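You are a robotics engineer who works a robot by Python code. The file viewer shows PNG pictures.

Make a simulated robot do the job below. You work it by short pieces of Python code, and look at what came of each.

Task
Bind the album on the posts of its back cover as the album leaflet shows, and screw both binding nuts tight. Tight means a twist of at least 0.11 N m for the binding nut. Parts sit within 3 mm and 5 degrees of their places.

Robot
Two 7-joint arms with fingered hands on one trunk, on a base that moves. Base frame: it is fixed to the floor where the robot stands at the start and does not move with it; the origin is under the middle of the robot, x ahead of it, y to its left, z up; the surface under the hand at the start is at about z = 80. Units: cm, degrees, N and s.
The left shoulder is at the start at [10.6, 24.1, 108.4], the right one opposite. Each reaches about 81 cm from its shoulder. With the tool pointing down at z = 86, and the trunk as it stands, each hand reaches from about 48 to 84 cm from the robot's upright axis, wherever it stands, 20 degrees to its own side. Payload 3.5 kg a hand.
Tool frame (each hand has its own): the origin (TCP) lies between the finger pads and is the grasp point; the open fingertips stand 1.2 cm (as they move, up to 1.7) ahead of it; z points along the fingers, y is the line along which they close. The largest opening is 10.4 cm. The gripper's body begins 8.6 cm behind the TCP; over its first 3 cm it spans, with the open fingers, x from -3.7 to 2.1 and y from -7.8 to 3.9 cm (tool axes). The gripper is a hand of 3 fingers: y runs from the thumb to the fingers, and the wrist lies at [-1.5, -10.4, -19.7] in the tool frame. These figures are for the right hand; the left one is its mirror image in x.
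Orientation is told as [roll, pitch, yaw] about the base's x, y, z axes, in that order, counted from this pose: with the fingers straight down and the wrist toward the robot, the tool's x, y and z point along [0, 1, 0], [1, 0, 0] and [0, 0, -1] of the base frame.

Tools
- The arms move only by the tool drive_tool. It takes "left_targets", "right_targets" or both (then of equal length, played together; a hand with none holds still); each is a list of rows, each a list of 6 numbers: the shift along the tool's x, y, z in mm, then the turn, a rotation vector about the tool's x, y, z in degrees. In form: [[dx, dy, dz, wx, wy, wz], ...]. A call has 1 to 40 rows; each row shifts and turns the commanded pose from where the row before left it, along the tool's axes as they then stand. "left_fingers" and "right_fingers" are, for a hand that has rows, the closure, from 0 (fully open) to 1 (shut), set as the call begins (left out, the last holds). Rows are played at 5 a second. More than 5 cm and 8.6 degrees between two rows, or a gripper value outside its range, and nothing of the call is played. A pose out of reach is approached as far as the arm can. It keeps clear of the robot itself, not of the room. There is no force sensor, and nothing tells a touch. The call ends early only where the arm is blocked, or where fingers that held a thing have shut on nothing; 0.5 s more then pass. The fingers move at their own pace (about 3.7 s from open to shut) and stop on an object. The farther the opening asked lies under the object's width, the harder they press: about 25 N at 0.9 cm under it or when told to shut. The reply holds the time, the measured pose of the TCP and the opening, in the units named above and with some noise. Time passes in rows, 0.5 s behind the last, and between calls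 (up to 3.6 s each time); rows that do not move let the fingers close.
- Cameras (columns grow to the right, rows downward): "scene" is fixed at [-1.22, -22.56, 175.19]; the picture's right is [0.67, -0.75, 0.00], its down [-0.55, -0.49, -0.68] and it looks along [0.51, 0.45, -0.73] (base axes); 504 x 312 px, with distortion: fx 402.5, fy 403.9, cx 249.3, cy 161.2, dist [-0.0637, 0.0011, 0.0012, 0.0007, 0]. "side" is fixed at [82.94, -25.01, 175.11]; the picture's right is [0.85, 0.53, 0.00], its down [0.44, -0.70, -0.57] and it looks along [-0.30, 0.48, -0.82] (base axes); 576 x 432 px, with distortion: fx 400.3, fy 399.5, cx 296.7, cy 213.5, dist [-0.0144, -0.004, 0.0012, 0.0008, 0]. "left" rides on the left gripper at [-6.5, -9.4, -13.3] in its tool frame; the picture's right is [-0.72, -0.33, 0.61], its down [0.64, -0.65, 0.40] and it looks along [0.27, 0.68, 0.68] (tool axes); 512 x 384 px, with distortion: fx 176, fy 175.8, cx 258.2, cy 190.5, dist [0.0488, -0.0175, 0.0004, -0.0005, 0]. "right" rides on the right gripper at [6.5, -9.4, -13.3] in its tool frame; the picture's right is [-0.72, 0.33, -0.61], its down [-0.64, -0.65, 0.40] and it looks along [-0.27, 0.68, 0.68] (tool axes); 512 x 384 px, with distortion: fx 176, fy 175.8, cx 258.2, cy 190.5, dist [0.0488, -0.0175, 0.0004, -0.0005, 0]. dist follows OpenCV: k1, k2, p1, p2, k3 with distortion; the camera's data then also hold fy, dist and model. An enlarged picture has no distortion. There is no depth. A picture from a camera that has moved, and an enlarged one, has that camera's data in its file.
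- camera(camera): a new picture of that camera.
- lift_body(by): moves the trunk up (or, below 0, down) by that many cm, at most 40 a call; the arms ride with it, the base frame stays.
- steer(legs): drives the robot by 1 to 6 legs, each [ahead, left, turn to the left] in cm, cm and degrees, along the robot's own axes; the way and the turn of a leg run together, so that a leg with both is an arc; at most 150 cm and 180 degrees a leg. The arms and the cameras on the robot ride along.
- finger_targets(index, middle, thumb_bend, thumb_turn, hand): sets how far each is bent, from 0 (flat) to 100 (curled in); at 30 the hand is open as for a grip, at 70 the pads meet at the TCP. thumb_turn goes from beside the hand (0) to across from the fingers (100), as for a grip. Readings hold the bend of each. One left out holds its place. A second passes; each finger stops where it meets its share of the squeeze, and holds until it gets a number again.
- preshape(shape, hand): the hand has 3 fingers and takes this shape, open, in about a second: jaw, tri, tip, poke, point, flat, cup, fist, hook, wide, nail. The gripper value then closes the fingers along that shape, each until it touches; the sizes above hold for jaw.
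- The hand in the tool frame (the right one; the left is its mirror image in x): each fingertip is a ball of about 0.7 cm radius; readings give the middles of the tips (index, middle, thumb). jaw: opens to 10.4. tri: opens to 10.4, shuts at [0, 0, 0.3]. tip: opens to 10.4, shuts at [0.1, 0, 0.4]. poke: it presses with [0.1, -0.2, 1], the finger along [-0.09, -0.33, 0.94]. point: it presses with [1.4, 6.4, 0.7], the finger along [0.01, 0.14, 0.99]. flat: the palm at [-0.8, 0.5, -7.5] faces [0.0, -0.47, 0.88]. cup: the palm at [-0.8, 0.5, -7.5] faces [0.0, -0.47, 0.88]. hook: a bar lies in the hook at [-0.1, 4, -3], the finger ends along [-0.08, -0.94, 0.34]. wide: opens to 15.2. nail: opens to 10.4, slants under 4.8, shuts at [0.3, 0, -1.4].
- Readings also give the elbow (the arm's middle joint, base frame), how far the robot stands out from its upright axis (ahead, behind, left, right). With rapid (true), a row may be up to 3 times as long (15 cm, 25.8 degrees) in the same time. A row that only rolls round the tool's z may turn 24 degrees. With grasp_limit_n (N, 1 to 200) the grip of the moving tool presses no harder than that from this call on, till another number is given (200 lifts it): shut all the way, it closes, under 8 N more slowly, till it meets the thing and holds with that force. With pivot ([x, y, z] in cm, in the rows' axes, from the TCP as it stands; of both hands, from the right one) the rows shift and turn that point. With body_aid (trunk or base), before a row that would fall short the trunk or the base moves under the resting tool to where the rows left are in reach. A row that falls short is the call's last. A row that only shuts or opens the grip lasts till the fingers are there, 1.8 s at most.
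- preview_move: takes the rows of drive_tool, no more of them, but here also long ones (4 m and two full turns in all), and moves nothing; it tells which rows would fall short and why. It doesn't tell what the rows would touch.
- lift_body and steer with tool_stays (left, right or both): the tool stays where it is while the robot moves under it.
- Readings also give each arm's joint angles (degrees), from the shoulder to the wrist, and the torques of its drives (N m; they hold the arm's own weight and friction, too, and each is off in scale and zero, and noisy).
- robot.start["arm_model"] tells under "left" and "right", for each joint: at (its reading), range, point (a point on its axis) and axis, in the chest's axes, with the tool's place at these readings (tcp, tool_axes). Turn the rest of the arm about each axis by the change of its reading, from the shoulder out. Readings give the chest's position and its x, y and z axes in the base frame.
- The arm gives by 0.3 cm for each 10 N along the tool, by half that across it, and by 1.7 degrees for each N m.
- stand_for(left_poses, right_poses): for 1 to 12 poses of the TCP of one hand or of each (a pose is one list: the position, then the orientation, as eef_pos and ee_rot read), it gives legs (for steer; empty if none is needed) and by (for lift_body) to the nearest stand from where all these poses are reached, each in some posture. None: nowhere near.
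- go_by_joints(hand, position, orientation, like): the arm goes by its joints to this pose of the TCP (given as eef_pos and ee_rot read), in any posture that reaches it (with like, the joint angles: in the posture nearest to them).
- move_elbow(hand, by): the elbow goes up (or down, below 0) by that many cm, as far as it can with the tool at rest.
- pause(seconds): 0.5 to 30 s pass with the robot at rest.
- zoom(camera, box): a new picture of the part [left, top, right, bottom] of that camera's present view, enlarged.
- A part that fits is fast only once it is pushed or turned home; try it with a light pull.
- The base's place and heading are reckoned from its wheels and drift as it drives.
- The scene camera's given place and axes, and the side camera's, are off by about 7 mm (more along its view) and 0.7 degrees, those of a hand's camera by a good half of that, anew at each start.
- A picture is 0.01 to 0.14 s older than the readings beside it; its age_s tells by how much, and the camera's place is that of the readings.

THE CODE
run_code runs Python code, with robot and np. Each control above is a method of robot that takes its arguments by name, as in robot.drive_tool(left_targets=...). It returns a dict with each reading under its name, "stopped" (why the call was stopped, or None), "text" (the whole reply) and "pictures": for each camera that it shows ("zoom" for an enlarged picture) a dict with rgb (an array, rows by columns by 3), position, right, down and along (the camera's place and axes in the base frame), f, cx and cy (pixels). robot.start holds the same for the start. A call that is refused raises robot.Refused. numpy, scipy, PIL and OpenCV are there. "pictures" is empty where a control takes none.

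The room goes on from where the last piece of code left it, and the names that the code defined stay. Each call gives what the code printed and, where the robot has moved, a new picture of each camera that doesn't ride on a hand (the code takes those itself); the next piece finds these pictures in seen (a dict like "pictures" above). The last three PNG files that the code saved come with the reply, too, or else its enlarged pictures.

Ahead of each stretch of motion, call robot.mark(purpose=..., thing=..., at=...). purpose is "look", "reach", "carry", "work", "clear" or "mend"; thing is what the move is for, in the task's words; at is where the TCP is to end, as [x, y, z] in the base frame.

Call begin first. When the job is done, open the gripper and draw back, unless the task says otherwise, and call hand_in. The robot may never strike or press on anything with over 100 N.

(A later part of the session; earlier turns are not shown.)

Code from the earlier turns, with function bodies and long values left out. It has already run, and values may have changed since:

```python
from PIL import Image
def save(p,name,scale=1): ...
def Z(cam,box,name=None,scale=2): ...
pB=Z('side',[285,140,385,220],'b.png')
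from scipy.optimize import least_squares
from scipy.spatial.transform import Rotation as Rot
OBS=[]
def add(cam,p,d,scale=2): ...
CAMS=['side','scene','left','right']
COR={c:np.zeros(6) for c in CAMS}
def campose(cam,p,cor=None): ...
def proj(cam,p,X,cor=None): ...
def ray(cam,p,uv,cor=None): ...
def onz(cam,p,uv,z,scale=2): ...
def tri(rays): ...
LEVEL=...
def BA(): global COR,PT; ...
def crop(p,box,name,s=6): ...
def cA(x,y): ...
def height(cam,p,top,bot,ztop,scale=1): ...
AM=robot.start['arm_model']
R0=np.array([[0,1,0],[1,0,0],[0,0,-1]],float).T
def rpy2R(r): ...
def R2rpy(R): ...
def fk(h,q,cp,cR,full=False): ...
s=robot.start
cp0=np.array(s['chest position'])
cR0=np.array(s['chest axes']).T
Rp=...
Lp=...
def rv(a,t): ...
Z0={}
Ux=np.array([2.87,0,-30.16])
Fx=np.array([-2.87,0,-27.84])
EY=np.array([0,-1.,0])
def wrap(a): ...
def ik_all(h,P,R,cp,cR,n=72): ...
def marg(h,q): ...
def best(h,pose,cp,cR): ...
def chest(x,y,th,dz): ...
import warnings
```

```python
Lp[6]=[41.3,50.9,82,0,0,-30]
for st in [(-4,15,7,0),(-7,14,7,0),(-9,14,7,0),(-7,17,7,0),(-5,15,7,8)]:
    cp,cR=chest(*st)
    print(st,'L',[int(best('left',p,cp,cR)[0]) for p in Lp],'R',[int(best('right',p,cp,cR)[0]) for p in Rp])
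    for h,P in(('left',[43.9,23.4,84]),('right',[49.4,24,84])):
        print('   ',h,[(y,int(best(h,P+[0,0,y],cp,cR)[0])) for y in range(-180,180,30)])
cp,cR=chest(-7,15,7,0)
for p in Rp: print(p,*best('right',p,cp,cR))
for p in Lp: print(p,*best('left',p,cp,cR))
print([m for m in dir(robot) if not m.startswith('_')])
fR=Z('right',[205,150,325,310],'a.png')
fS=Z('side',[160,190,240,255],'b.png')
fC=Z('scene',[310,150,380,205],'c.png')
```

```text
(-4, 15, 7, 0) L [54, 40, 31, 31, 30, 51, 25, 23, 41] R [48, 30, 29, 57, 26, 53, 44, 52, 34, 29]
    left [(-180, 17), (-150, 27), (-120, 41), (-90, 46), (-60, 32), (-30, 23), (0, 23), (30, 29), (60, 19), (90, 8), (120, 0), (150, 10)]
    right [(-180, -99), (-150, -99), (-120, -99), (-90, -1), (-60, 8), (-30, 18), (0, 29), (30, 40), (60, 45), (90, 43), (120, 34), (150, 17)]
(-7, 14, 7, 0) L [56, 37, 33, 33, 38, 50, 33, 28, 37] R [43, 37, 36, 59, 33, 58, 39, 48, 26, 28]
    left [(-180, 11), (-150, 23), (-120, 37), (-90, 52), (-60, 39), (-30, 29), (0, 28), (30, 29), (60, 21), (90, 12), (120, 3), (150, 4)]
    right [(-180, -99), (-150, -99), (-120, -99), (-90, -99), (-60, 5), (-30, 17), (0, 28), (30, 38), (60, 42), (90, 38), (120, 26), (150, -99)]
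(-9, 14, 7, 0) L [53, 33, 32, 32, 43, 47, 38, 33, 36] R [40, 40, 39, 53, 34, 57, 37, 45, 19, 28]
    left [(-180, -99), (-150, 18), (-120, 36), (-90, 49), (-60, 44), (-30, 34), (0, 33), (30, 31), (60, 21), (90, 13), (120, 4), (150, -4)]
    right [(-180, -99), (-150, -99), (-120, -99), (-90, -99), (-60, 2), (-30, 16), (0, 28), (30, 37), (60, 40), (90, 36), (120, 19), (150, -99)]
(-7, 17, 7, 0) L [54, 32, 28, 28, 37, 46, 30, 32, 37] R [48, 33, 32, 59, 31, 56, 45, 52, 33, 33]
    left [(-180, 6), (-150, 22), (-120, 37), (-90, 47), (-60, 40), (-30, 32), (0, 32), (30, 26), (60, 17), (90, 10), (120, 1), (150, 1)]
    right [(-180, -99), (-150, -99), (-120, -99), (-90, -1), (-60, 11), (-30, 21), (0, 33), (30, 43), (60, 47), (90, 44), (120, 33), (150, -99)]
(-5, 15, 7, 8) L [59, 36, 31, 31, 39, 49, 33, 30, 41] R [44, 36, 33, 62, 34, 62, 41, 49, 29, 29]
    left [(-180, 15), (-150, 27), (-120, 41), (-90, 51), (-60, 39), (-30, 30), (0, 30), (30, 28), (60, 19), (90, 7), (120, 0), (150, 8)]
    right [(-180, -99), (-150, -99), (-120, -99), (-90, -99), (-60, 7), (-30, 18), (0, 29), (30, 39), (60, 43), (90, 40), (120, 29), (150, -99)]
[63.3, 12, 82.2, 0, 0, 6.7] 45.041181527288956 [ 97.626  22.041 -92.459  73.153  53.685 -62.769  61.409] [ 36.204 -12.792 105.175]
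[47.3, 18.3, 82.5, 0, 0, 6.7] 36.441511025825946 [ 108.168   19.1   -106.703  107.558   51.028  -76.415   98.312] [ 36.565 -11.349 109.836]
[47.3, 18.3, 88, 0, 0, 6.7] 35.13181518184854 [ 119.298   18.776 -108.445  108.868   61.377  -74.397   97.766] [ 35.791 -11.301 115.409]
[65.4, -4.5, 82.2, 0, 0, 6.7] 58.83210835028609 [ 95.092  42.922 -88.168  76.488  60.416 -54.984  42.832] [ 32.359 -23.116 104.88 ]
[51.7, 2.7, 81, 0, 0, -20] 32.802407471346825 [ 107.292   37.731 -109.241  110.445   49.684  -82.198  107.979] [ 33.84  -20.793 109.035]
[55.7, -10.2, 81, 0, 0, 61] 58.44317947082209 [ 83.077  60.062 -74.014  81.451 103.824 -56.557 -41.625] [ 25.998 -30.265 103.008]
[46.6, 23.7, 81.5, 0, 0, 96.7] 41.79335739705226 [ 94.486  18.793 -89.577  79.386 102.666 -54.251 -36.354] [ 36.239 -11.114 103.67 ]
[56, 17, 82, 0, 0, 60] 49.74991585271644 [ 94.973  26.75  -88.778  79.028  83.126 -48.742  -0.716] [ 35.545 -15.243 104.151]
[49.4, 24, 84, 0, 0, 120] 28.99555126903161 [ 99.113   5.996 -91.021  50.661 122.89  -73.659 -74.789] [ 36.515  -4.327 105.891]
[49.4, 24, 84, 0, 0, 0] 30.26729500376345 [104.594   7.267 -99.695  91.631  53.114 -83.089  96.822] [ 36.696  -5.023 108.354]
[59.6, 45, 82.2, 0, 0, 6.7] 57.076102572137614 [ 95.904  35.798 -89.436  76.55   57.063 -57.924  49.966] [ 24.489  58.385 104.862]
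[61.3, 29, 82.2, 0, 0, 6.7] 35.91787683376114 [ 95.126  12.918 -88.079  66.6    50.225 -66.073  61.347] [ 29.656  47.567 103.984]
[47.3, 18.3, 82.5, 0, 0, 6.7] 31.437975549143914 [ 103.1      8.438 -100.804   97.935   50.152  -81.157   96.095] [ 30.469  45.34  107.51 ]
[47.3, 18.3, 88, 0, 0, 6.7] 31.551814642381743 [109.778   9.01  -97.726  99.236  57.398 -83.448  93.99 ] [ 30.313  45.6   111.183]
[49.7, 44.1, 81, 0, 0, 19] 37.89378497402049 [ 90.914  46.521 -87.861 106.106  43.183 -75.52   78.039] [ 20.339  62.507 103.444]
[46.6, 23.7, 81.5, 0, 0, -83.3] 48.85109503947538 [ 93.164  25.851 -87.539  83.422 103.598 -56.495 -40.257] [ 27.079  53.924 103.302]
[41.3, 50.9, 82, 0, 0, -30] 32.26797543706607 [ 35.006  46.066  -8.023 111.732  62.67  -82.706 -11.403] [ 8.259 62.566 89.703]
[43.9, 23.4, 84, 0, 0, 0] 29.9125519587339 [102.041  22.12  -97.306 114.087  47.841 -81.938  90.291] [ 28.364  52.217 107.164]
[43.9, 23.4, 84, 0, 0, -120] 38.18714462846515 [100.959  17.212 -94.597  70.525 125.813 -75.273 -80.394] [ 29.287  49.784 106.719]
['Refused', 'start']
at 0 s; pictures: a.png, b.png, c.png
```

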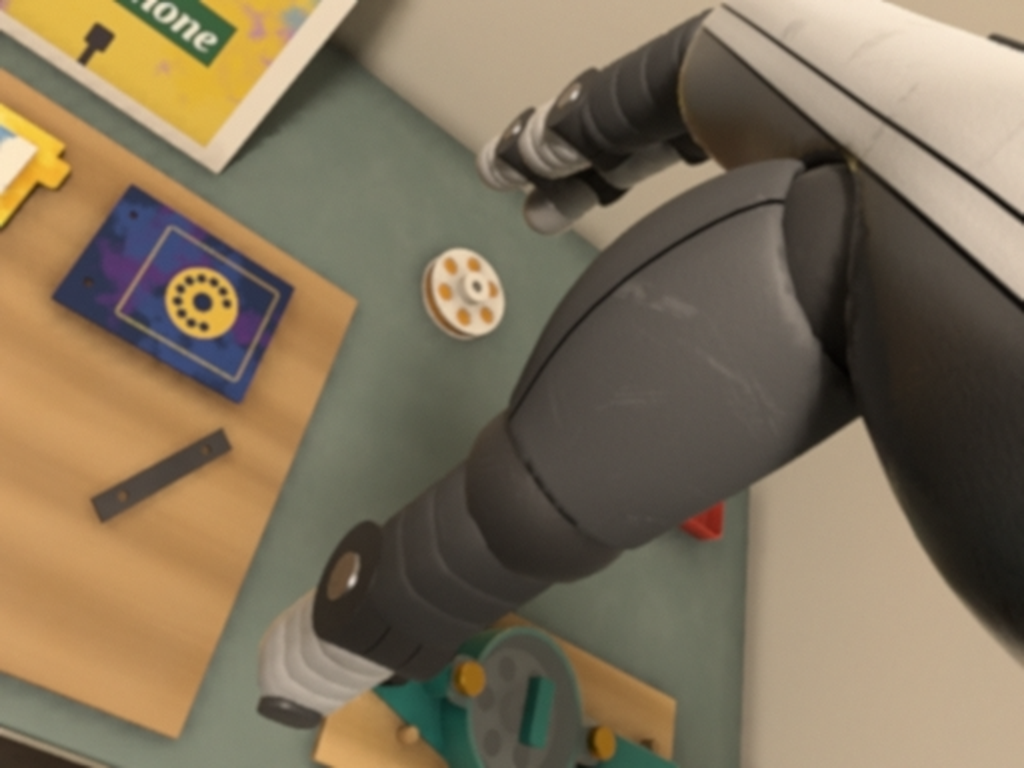

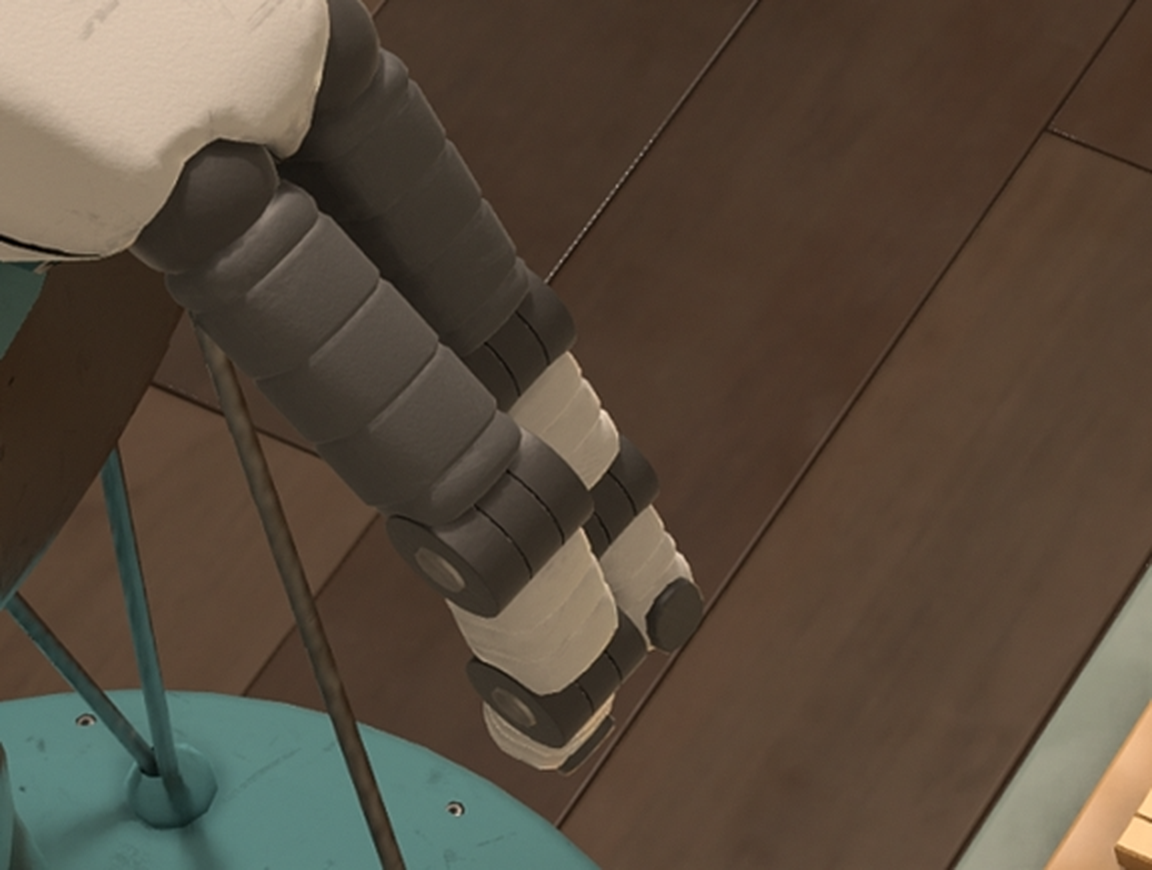

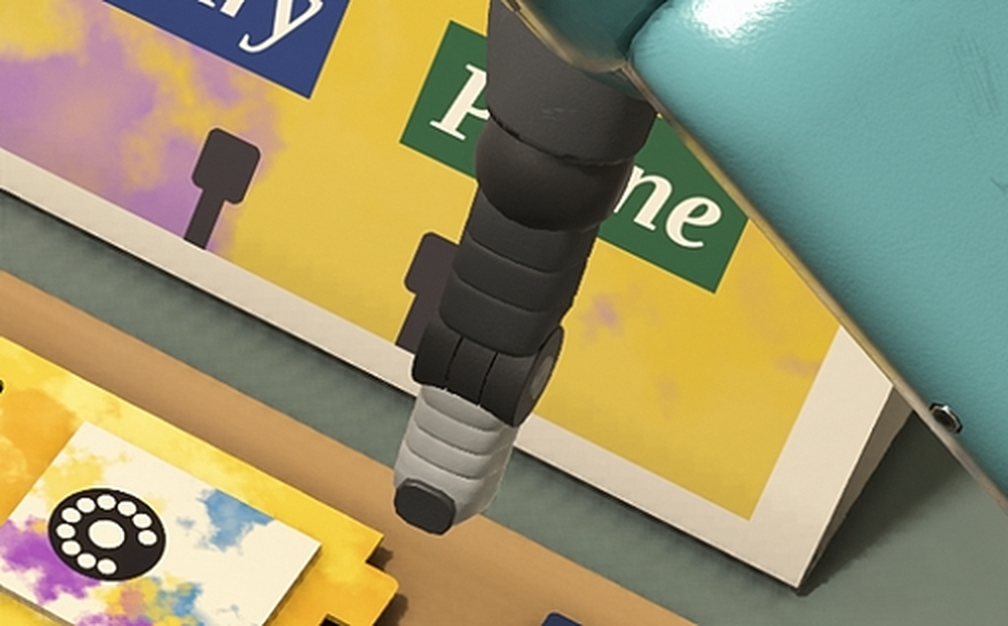

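```python
robot.mark(purpose='reach',thing='yellow page',at=[63.2,12.2,82.3])
r=robot.steer(legs=[[-5.6,15.85,6.5]]); print(r['text'])
for i in range(4):
    r=robot.camera(camera='right'); print({k:v for k,v in r.items() if k in('right_eef_pos','right_ee_rot','clock')},r['pictures']['right']['position'],r['pictures']['right']['along'])
print(r.keys())
save(r['pictures']['right'],'a.png',2)
r=robot.camera(camera='left');save(r['pictures']['left'],'b.png',2)
```

```text
clock: 1.8
left_eef_pos: [31.27, 53.56, 105.96]
left_ee_rot: [0.0, 0.0, 6.1]
left_finger_gap: 10.37
left_shape: jaw
left_bend: [30.0, 30.0, 30.0, 97.0]
left_fingertips: [[-0.59, 5.8, 0.26], [1.08, 5.99, 0.34], [0.02, -5.91, 0.24]]
left_joint angles: [76.1, 67.0, -11.6, 132.2, 84.0, -115.0, 48.3]
left_joint torques: [6.83, 2.87, 2.57, -1.38, -0.23, 0.52, -0.03]
left_elbow: [10.75, 69.7, 105.25]
right_eef_pos: [40.74, 15.64, 121.18]
right_ee_rot: [0.0, 0.0, 6.2]
right_finger_gap: 10.36
right_shape: jaw
right_bend: [30.0, 30.0, 30.0, 97.0]
right_fingertips: [[0.62, 5.73, 0.28], [-1.07, 5.91, 0.44], [-0.07, -5.88, 0.22]]
right_joint angles: [136.0, 16.6, -63.4, 90.7, 85.1, -115.2, 71.8]
right_joint torques: [11.51, -0.09, 4.49, -1.91, -0.54, 0.32, -0.13]
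right_elbow: [31.52, -10.13, 125.14]
trunk travel left (down, up): [-18.3, 57.1]
robot x, y, heading: [-6.5, 15.72, 6.3]
stands out: [54.5, 24.0, 59.3, 37.2]
chest position: [1.99, 16.93, 108.96]
chest axes: [[0.9651, 0.1049, -0.2401], [-0.1081, 0.9941, -0.0004], [0.2387, 0.0263, 0.9707]]
{} [ 30.8   21.02 134.43] [ 0.708 -0.195 -0.679]
{} [ 30.8   21.02 134.43] [ 0.708 -0.195 -0.679]
{} [ 30.8   21.02 134.43] [ 0.708 -0.195 -0.679]
{} [ 30.8   21.02 134.43] [ 0.708 -0.195 -0.679]
dict_keys(['stopped', 'text', 'taken', 'pictures'])
at 2 s; pictures: scene, side, a.png, b.png
```

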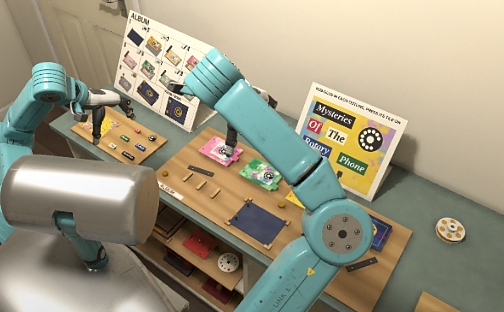

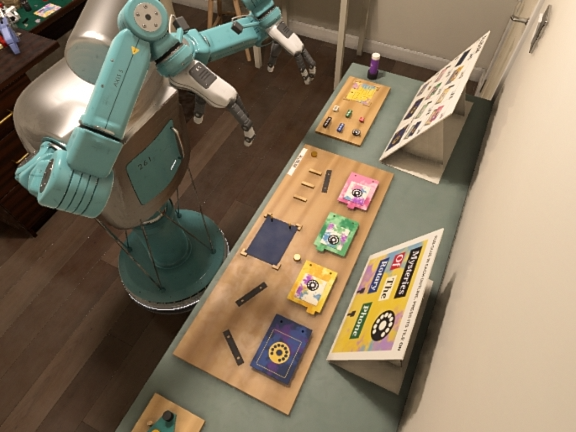

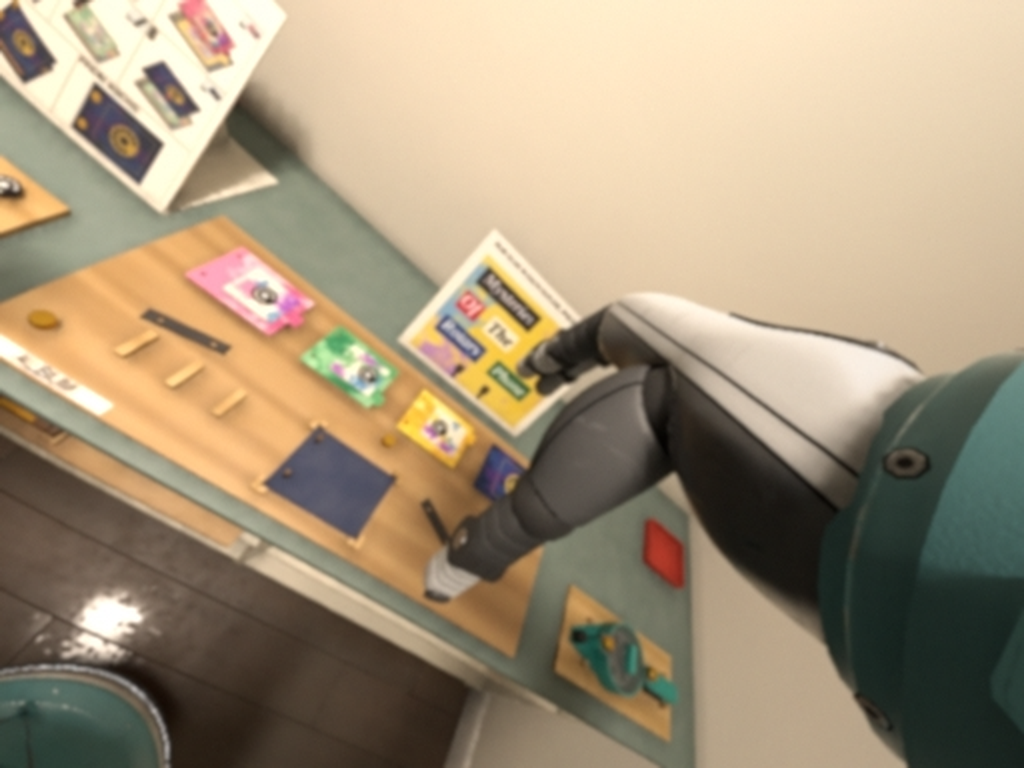

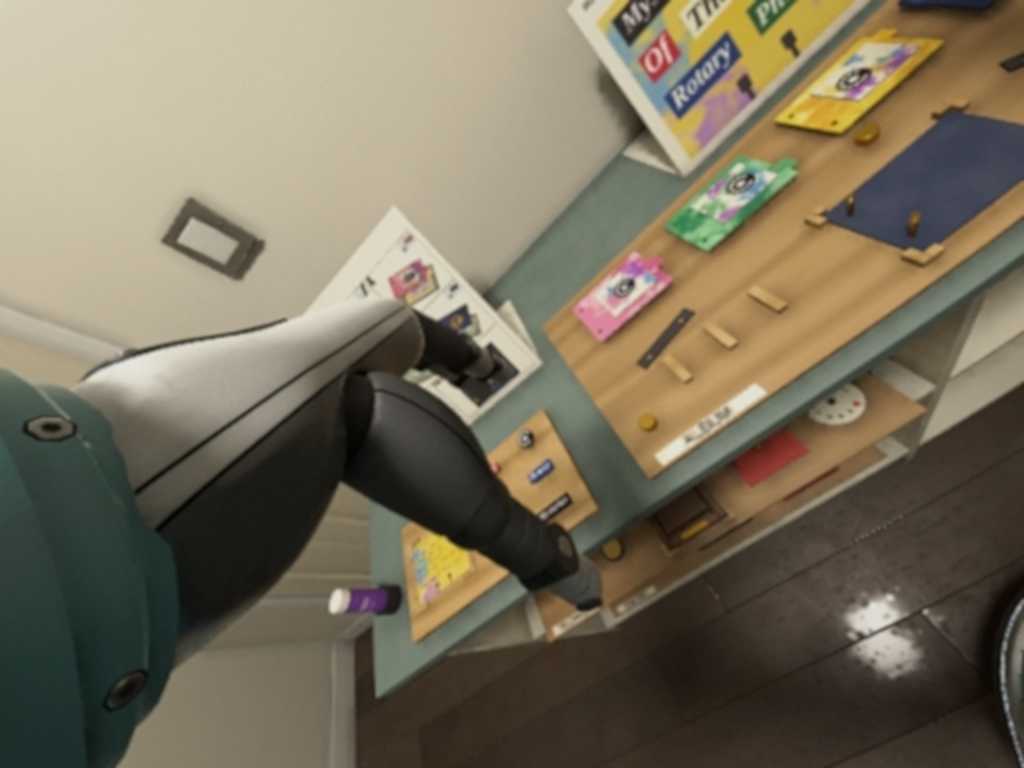

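```python
ST=r0=None
Z('scene',[120,50,215,135],'a.png')
sD=Z('scene',[215,192,305,254],'b.png')
rC=Z('right',[110,155,250,280],'c.png')
```

```text
at 2 s; pictures: a.png, b.png, c.png
```

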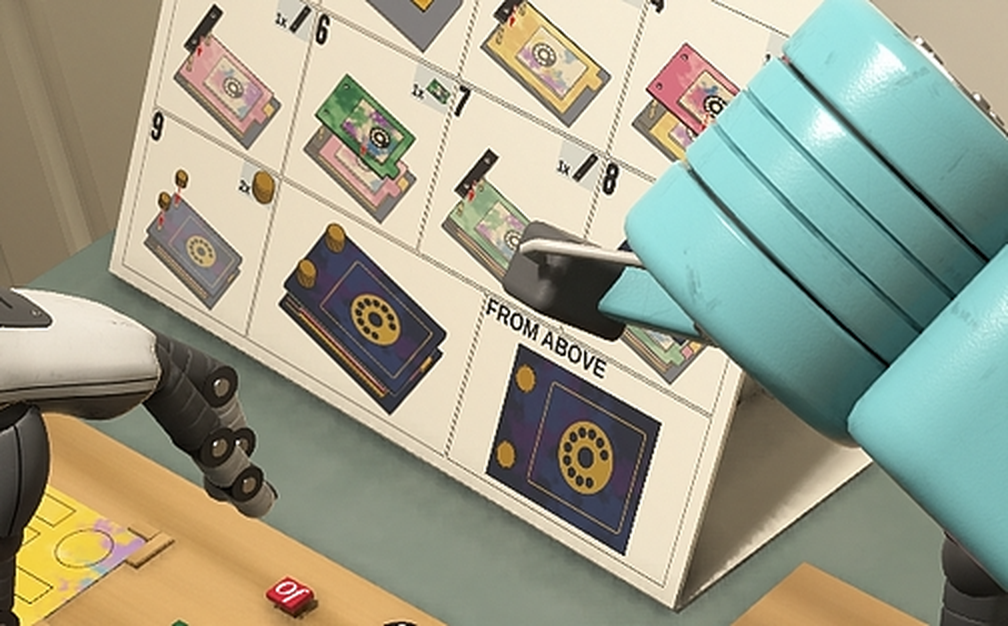

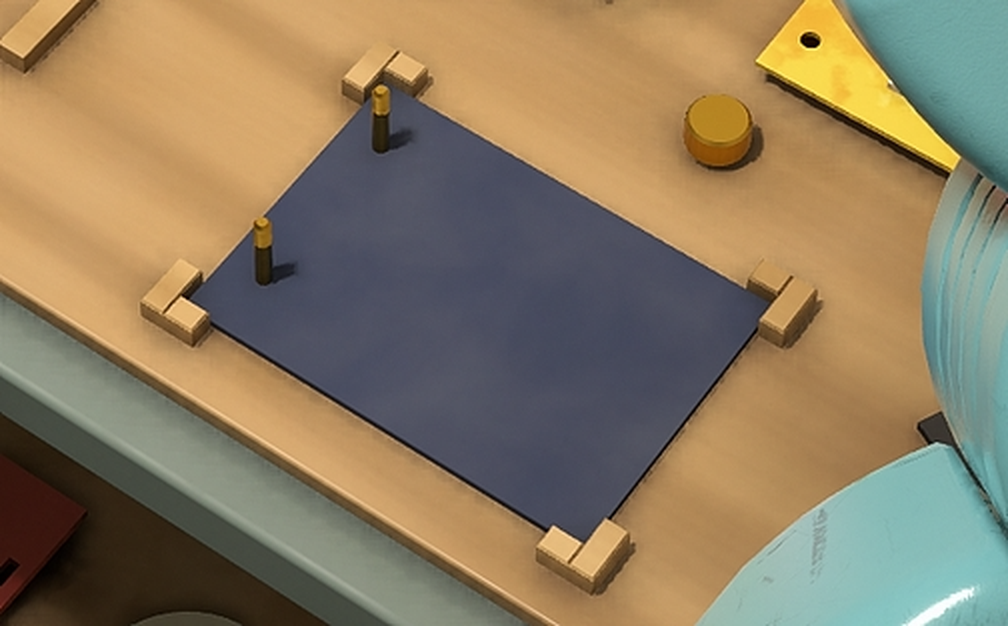

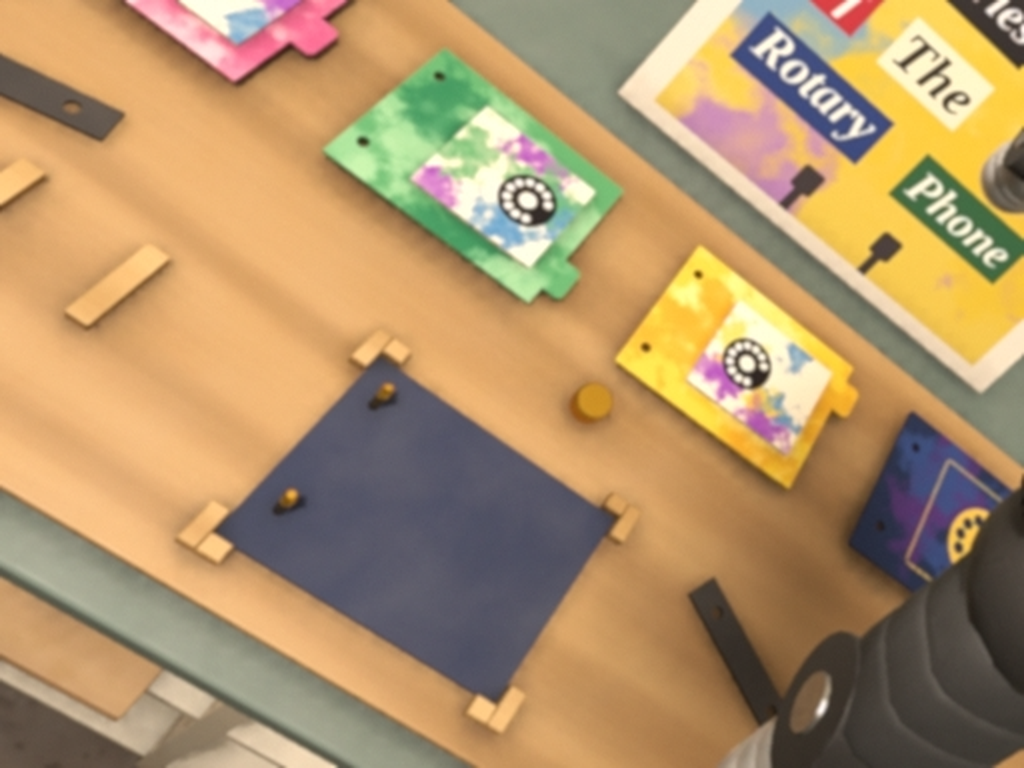

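```python
sE=Z('scene',[145,150,235,205],'a.png')
lD=Z('left',[275,110,400,235],'b.png')
lE=Z('left',[330,10,490,135],'c.png')
```

```text
at 2 s; pictures: a.png, b.png, c.png
```

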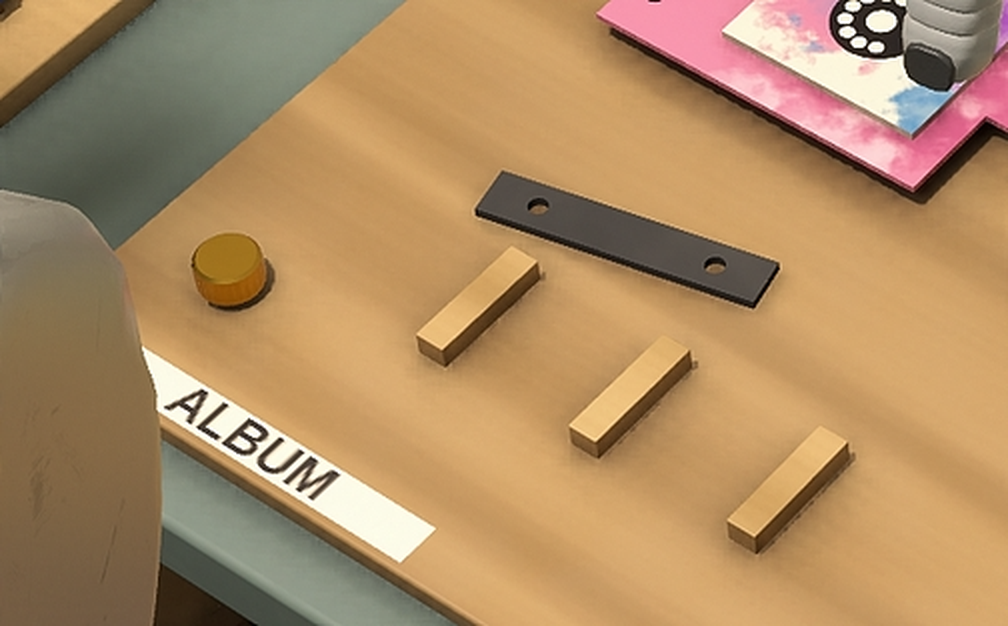

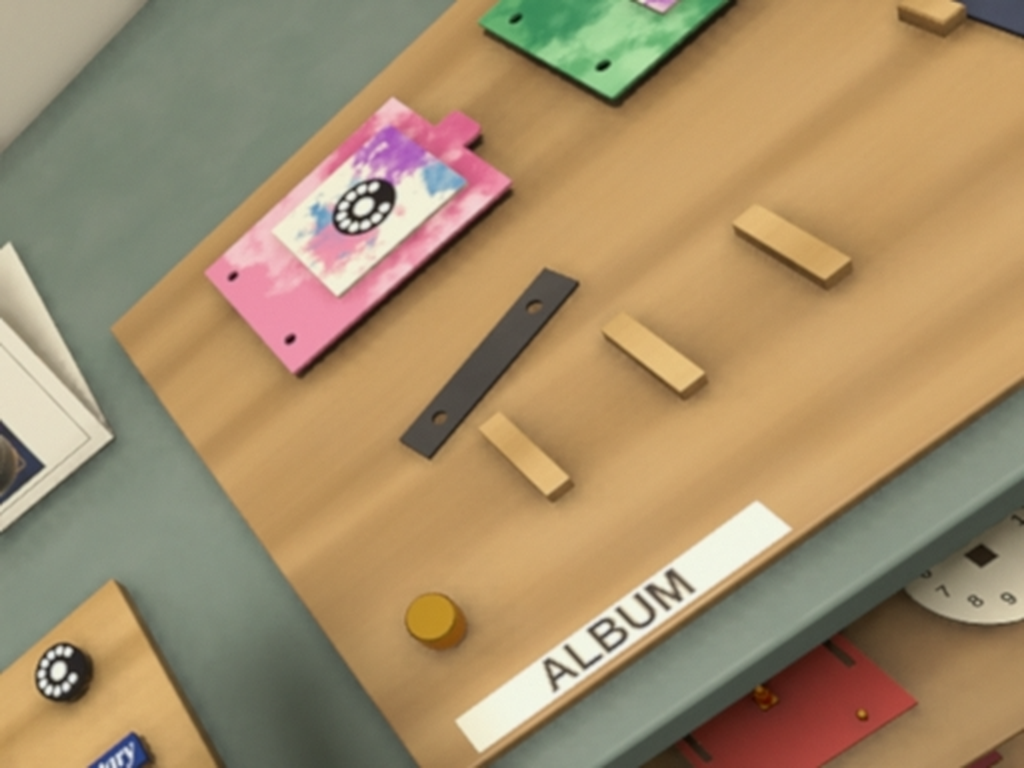

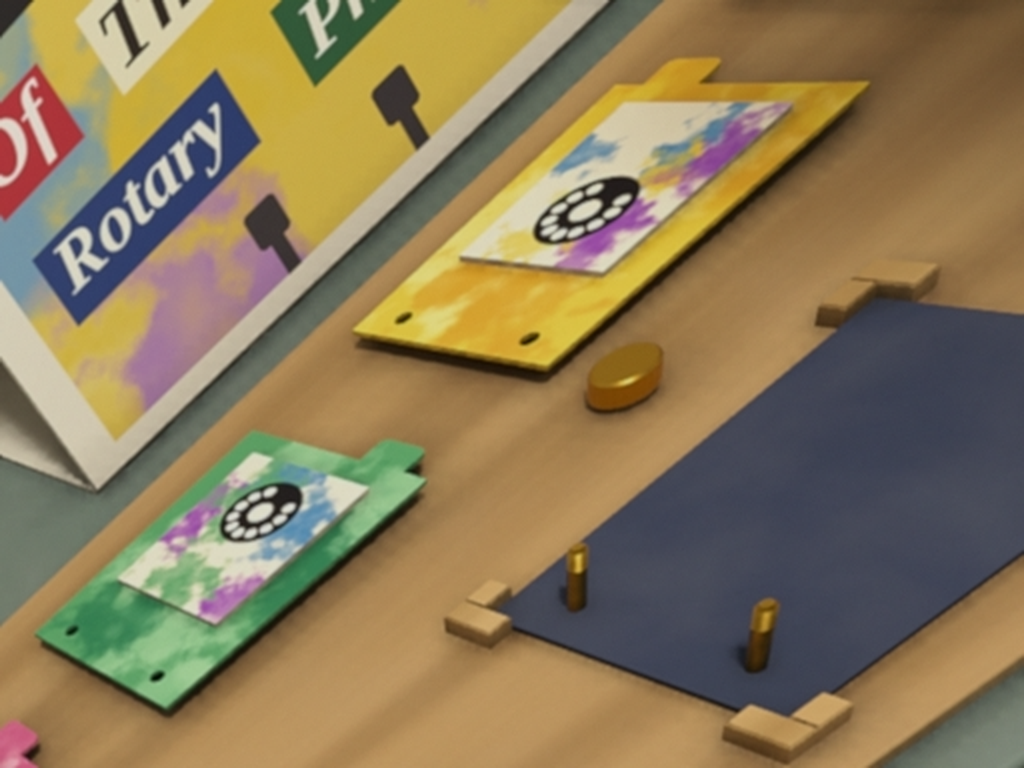

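```python
def key(c,p): return (c,)+tuple(np.round(p['position'],2))
OLD={key(c,p) for c,p,n,uv in OBS if c in('left','right')}
add('scene',sD,dict(postN_top=(262,222),postF_top=(380.5,90),postN_base=(264,279),postF_base=(380.5,146.5),nut1_top=(719,117.5),Y_hN=(810.5,40),Y_NL=(755,62)))
add('scene',sE,dict(nut2_top=(227,257),S3_h1=(538.5,206),S3_h2=(715,265),lab1=(436,528),lab2=(402,562)))
add('side',pB,dict(nut2_top=(350,146),lab1=(102,384),lab2=(58,369)))
add('right',rC,dict(G_hN=(363,141.5),G_hF=(439.5,76),G_dial=(527,201),Y_hN=(646,347.5),Y_hF=(698,274),Y_dial=(746.5,363),S3_h2=(72.5,107),S1_h1=(717.5,610),postN_top=(291,495),postF_top=(388,389),nut1_top=(594,401)))
add('left',lD,dict(P_hF=(233,276),P_hN=(290,339.5),P_dial=(364,206.5),G_hF=(516,19),G_hN=(603,65.5),S3_h1=(439.5,417.5),S3_h2=(534.5,306),nut2_top=(431,617),lab1=(757,502),lab2=(791,529)))
add('left',lE,dict(G_hF=(71.5,630.5),G_hN=(157.5,676),G_dial=(261,512),Y_hF=(404,318),Y_hN=(529.5,339),Y_dial=(587,210),postF_top=(579,548),postN_top=(767,604)))
LEVEL+=[['nut1_top','nut2_top'],['lab1','lab2']]
from scipy.sparse import lil_matrix
STN={}
def baseR(p):
    if '_R' not in p:
        R=np.array([p['right'],p['down'],p['along']],float).T; U,_,Vt=np.linalg.svd(R); p['_R']=U@Vt
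    return p['_R']
def campose(cam,p,cor=None,stn=None):
    c=(cor or COR)[cam]; R=baseR(p); o=np.array(p['position'],float)+R@c[:3]; R=R@Rot.from_rotvec(np.radians(c[3:])).as_matrix()
    s=(stn or STN).get(key(cam,p))
    if s is not None:
        o=o+s[:3]; R=Rot.from_rotvec(np.radians(s[3:])).as_matrix()@R
    if key(cam,p) in OLD:
        d=(cor or COR)['odo']; Rz=rv([0,0,1],np.radians(d[2])); o=Rz@o+[d[0],d[1],0]; R=Rz@R
    return o,R
COR['odo']=np.zeros(3)
def BA(verbose=True):
    global COR,PT,STN
    names=sorted({o[2] for o in OBS}); ni={n:i for i,n in enumerate(names)}
    ks=sorted({key(c,p) for c,p,n,uv in OBS if c in('left','right')})
    X0=np.array([PT[m] if m in PT else tri([ray(c,p,uv) for c,p,n,uv in OBS if n==m]) for m in names])
    G={}
    for c,p,n,uv in OBS: g=G.setdefault(id(p),[c,p,[],[]]); g[2].append(ni[n]); g[3].append(uv)
    k=27+6*len(ks)
    def un(x):
        cor={c:x[6*i:6*i+6] for i,c in enumerate(CAMS)}; cor['odo']=x[24:27]
        return cor,dict(zip(ks,x[27:k].reshape(-1,6))),x[k:].reshape(-1,3)
    def res(x):
        cor,stn,P=un(x); r=[]
        for c,p,idx,uv in G.values():
            o,R=campose(c,p,cor,stn); q=(P[idx]-o)@R
            sg=np.maximum(0.4,0.008*p['f']/q[:,2:3])
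            r.append(((p['f']*q[:,:2]/q[:,2:3]+[p['cx'],p['cy']]-uv)/sg).ravel())
        for c in CAMS: r.append(cor[c]/(np.array([.45,.45,.8,.45,.45,.45])*(1 if c in('side','scene') else .55)))
        r.append(cor['odo']/[.3,.3,.3])
        for s in stn.values(): r.append(s/[.06,.06,.06,.05,.05,.05])
        for g in LEVEL:
            z=P[[ni[n] for n in g],2]; r.append((z-z.mean())/0.01)
        for f in EXTRA: r.append(f(cor,{n:P[i] for n,i in ni.items()}))
        return np.concatenate(r)
    s=least_squares(res,np.r_[np.concatenate([COR[c] for c in CAMS]),COR['odo'],np.concatenate([STN.get(q,np.zeros(6)) for q in ks]),X0.ravel()])
    COR,STN,P=un(s.x); PT=dict(zip(names,P)); sd=np.sqrt(np.diag(np.linalg.inv(s.jac.T@s.jac)))
    rr=s.fun[:2*len(OBS)].reshape(-1,2); print('rms',np.sqrt((rr**2).mean()))
    lab=[(g[0],names[i]) for g in G.values() for i in g[2]]
    for o,e in zip(lab,rr):
        if np.linalg.norm(e)>2.5: print(o,e)
    for i,c in enumerate(CAMS): print(c,COR[c],sd[6*i:6*i+6])
    print('odo',COR['odo'],'post sd',sd[k:].reshape(-1,3)[ni['postN_top']])
    if verbose:
        for q in ks: print(q[0],np.array(q[1:]),STN[q])
EXTRA=[]
BA()
for n in ['postN_top','postF_top','postN_base','Y_hN','Y_hF','nut1_top','nut2_top','lab1','S1_h1']: print(n,PT[n])
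from scipy.spatial.transform import Slerp
CMD={'left':[np.array([31.27,53.56,106.0]),rpy2R([0,0,6.1])],'right':[np.array([40.74,15.64,121.18]),rpy2R([0,0,6.2])]}
def plan(h,wps,vmax=4.0,wmax=7.5,ease=True,blend=True):
    P0,Rc=CMD[h]; e0=R2rpy(Rc); W=[np.r_[P0,e0]]+[np.array(w,float) for w in wps]
    W[0][5]=YAW.get(h,W[0][5]); W=np.array(W)
    d=np.diff(W,axis=0); L=np.maximum(np.maximum(np.linalg.norm(d[:,:3],axis=1)/vmax,np.linalg.norm(d[:,3:],axis=1)/wmax),1e-6); S=np.r_[0,np.cumsum(L)]
    T=S[-1]
    if ease and T>1.5:
        n=int(np.ceil(T+1.3)); v=np.ones(n); v[0]=.5; v[-1]=.35; v[-2]=min(v[-2],.85); s=np.cumsum(v)/v.sum()*T
    else:
        n=max(1,int(np.ceil(T-1e-6))); s=np.arange(1,n+1)/n*T
    f=lambda s:np.stack([np.interp(s,S,W[:,j]) for j in range(6)],-1)
    if blend and len(wps)>1:
        w=np.minimum(np.minimum(s,T-s),0.9); return np.mean([f(s+w*t) for t in np.linspace(-1,1,9)],0)
    return f(s)
YAW={}
def torows(h,poses):
    P,R=CMD[h]; rows=[]
    for q in poses:
        Rn=rpy2R(q[3:]); rows.append([float(x) for x in np.r_[R.T@(q[:3]-P)*10,Rot.from_matrix(R.T@Rn).as_rotvec(degrees=True)]]); P,R=np.array(q[:3]),Rn
    return rows
LOG=[]
def show(r,h):
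    print(h,'pos',r[h+'_eef_pos'],'rot',r[h+'_ee_rot'],'err',np.array(r[h+'_eef_pos'])-CMD[h][0],'gap',r[h+'_finger_gap'],'\n tips',r[h+'_fingertips'],'bend',r[h+'_bend'],'\n q',r[h+'_joint angles'],'tau',r[h+'_joint torques'],'chest',r['chest position'],'stopped',r['stopped'],'t',r['clock'])
def play(paths,fingers={},**kw):
    global LAST
    n=max(len(p) for p in paths.values()); a={}
    for h,p in paths.items():
        p=np.array(p,float); rows=torows(h,p); a[h+'_targets']=rows+[[0.]*6]*(n-len(rows))
        if h in fingers: a[h+'_fingers']=fingers[h]
    r=robot.drive_tool(**a,**kw); LAST=r
    for h,p in paths.items():
        p=np.array(p,float); CMD[h]=[p[-1][:3].copy(),rpy2R(p[-1][3:])]; YAW[h]=p[-1][5]; show(r,h); LOG.append((h,p[-1].copy(),{k:v for k,v in r.items() if k!='pictures'}))
    extra=[l for l in r['text'].split('\n') if l.split(':')[0] not in r]
    if extra: print(extra)
    return r
def go(h,wps,f=None,vmax=4.0,wmax=7.5,ease=True,hold=0,**kw):
    p=plan(h,wps,vmax,wmax,ease); p=np.vstack([p]+[p[-1:]]*hold)
    return play({h:p},{} if f is None else {h:f},**kw)
def prev(h,wps):
    r=robot.preview_move(**{h+'_targets':torows(h,plan(h,wps))}); print(r['text'])
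def frame(a,b):
    d=PT[b]-PT[a]; th=np.arctan2(d[1],d[0]); return (PT[a]+PT[b])/2,rv([0,0,1],th),np.degrees(th)
o,Rf,th=frame('Y_hN','Y_hF'); gY=o+Rf@[0,-5.1,0]; print(gY,th)
prev('right',[[gY[0]-2,gY[1],94,0,0,th],[gY[0],gY[1],86,0,0,th]])
```

```text
rms 0.6517845351966522
('scene', 'G_FR') [-0.024 -2.511]
('left', 'nut1_top') [-2.465 -0.568]
('left', 'Y_NL') [-2.546 -1.162]
side [ 0.279  0.065  0.39  -0.118 -0.482  0.28 ] [0.282 0.274 0.442 0.06  0.115 0.127]
scene [-0.089  0.122 -0.188 -0.167 -0.265 -0.41 ] [0.247 0.207 0.423 0.078 0.116 0.108]
left [ 0.086 -0.022 -0.057  0.032 -0.071  0.305] [0.176 0.199 0.257 0.113 0.093 0.103]
right [ 0.019 -0.059 -0.236 -0.207  0.227 -0.234] [0.18  0.172 0.239 0.129 0.123 0.118]
odo [ 0.062 -0.    -0.001] post sd [0.23  0.175 0.323]
left [ 22.6   45.84 119.23] [ 0.007 -0.042  0.061 -0.011 -0.013 -0.046]
left [ 32.07  26.48 119.34] [-0.004  0.038 -0.063  0.022  0.012  0.038]
right [ 30.8   21.02 134.43] [-0.011  0.039  0.013  0.021  0.014  0.034]
right [ 37.52   0.98 134.32] [ 0.006 -0.038 -0.008 -0.038 -0.009 -0.036]
postN_top [43.826 23.28  84.012]
postF_top [49.341 23.919 84.008]
postN_base [43.813 23.284 81.355]
Y_hN [60.187 16.936 82.   ]
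Y_hF [65.708 17.576 81.993]
nut1_top [56.004 16.992 82.325]
nut2_top [41.159 50.822 82.317]
lab1 [39.312 40.362 81.088]
S1_h1 [52.578  5.233 81.337]
[63.534 12.19  81.997] 6.6039038563159975
every row is in reach
right fingertips at the last pose, as now bent (base frame): [[69.3, 13.4, 85.7], [69.6, 11.7, 85.6], [57.7, 11.5, 85.8]]
at 2 s; pictures: scene, side
```

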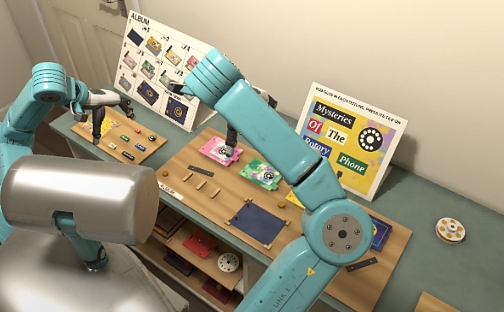

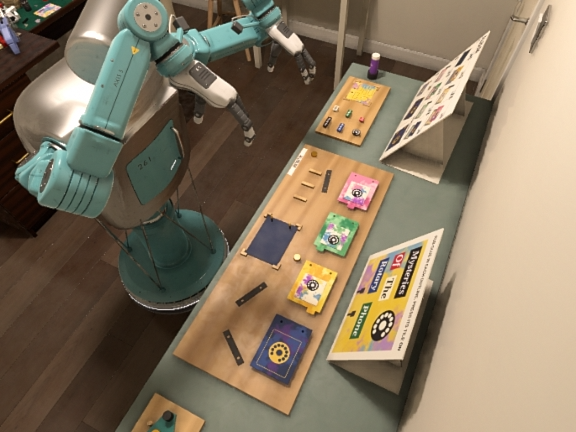

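```python
robot.mark(purpose='reach',thing='yellow page',at=[63.5,12.2,82.4])
r=go('right',[[gY[0]-1.5,gY[1],93,0,0,th],[gY[0],gY[1],85,0,0,th]],f=0.04)
p=robot.camera(camera='right')['pictures']['right']; save(p,'a.png',2)
```

```text
right pos [63.53, 12.4, 84.86] rot [0.1, 0.0, 6.6] err [-0.004  0.21  -0.14 ] gap 9.73 
 tips [[0.59, 5.69, 0.3], [-1.14, 5.73, 0.43], [0.0, -5.75, 0.12]] bend [31.0, 32.0, 33.0, 97.0] 
 q [101.2, 22.5, -93.3, 74.4, 57.2, -64.0, 60.3] tau [17.48, -0.81, 6.16, 0.26, -0.39, 0.36, -0.06] chest [2.05, 17.01, 108.91] stopped None t 4.8
at 5 s; pictures: scene, side, a.png
```

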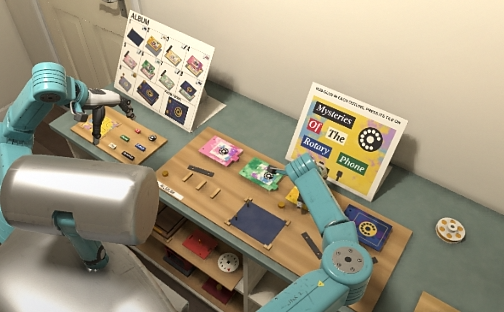

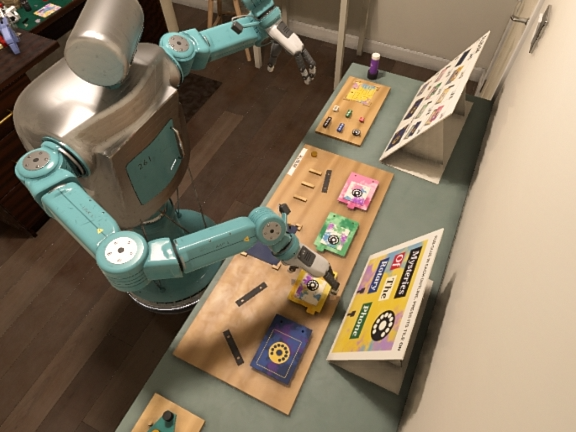

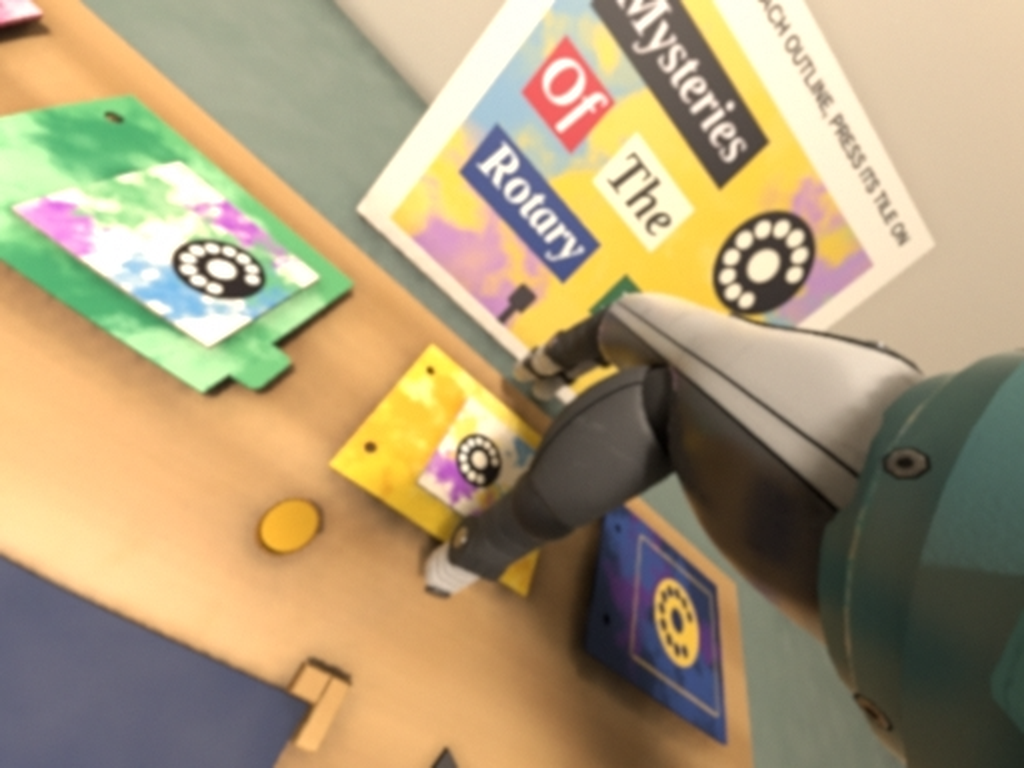

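```python
from PIL import ImageDraw
def tipsW(h,r=None):
    r=r or LAST; return np.array(r[h+'_eef_pos'])+np.array(r[h+'_fingertips'])@rpy2R(r[h+'_ee_rot']).T
def over(cam,p,name,pts=(),balls=(),lines=(),scale=2,col=(255,0,0)):
    im=Image.fromarray(p['rgb']); im=im.resize((im.width*scale,im.height*scale),Image.LANCZOS); d=ImageDraw.Draw(im)
    for X in pts:
        u,v=proj(cam,p,X)*scale; d.line([u-5,v,u+5,v],fill=col); d.line([u,v-5,u,v+5],fill=col)
    o,R=campose(cam,p)
    for X in balls:
        a=(X-o)/np.linalg.norm(X-o); b=np.cross(a,[0,0,1]); b/=np.linalg.norm(b); c=np.cross(a,b); t=np.linspace(0,2*np.pi,40)[:,None]
        d.line([tuple(q) for q in proj(cam,p,X+0.7*(np.cos(t)*b+np.sin(t)*c))*scale],fill=(0,255,255))
    for Ls in lines: d.line([tuple(q) for q in proj(cam,p,np.array(Ls))*scale],fill=col)
    im.save(name)
def boxat(cam,X,w,pf=None):
    pf=pf or robot.camera(camera=cam)['pictures'][cam]; H,Wd=pf['rgb'].shape[:2]
    o,R=campose(cam,pf); q=(np.array(X)-o)@R; x=q[:2]/q[2]; r2=x@x; k=pf['dist']; x=x*(1+k[0]*r2+k[1]*r2*r2)
    u,v=x*pf['f']+[pf['cx'],pf['cy']]; h=w*H/Wd
    u=np.clip(u,w/2,Wd-w/2); v=np.clip(v,h/2,H-h/2)
    return [int(round(u-w/2)),int(round(v-h/2)),int(round(u+w/2)),int(round(v+h/2))]
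def ZA(cam,X,w,name=None): return Z(cam,boxat(cam,X,w),name)
rD=Z('right',[120,160,310,305]); over('right',rD,'a.png',[PT[n] for n in('Y_hN','Y_hF','Y_NL','Y_FL','Y_NR','Y_dial','nut1_top')],tipsW('right'))
pH=ZA('side',gY,80); over('side',pH,'b.png',[],tipsW('right'))
rE=Z('right',[30,40,200,205],'c.png')
```

```text
at 5 s; pictures: a.png, b.png, c.png
```

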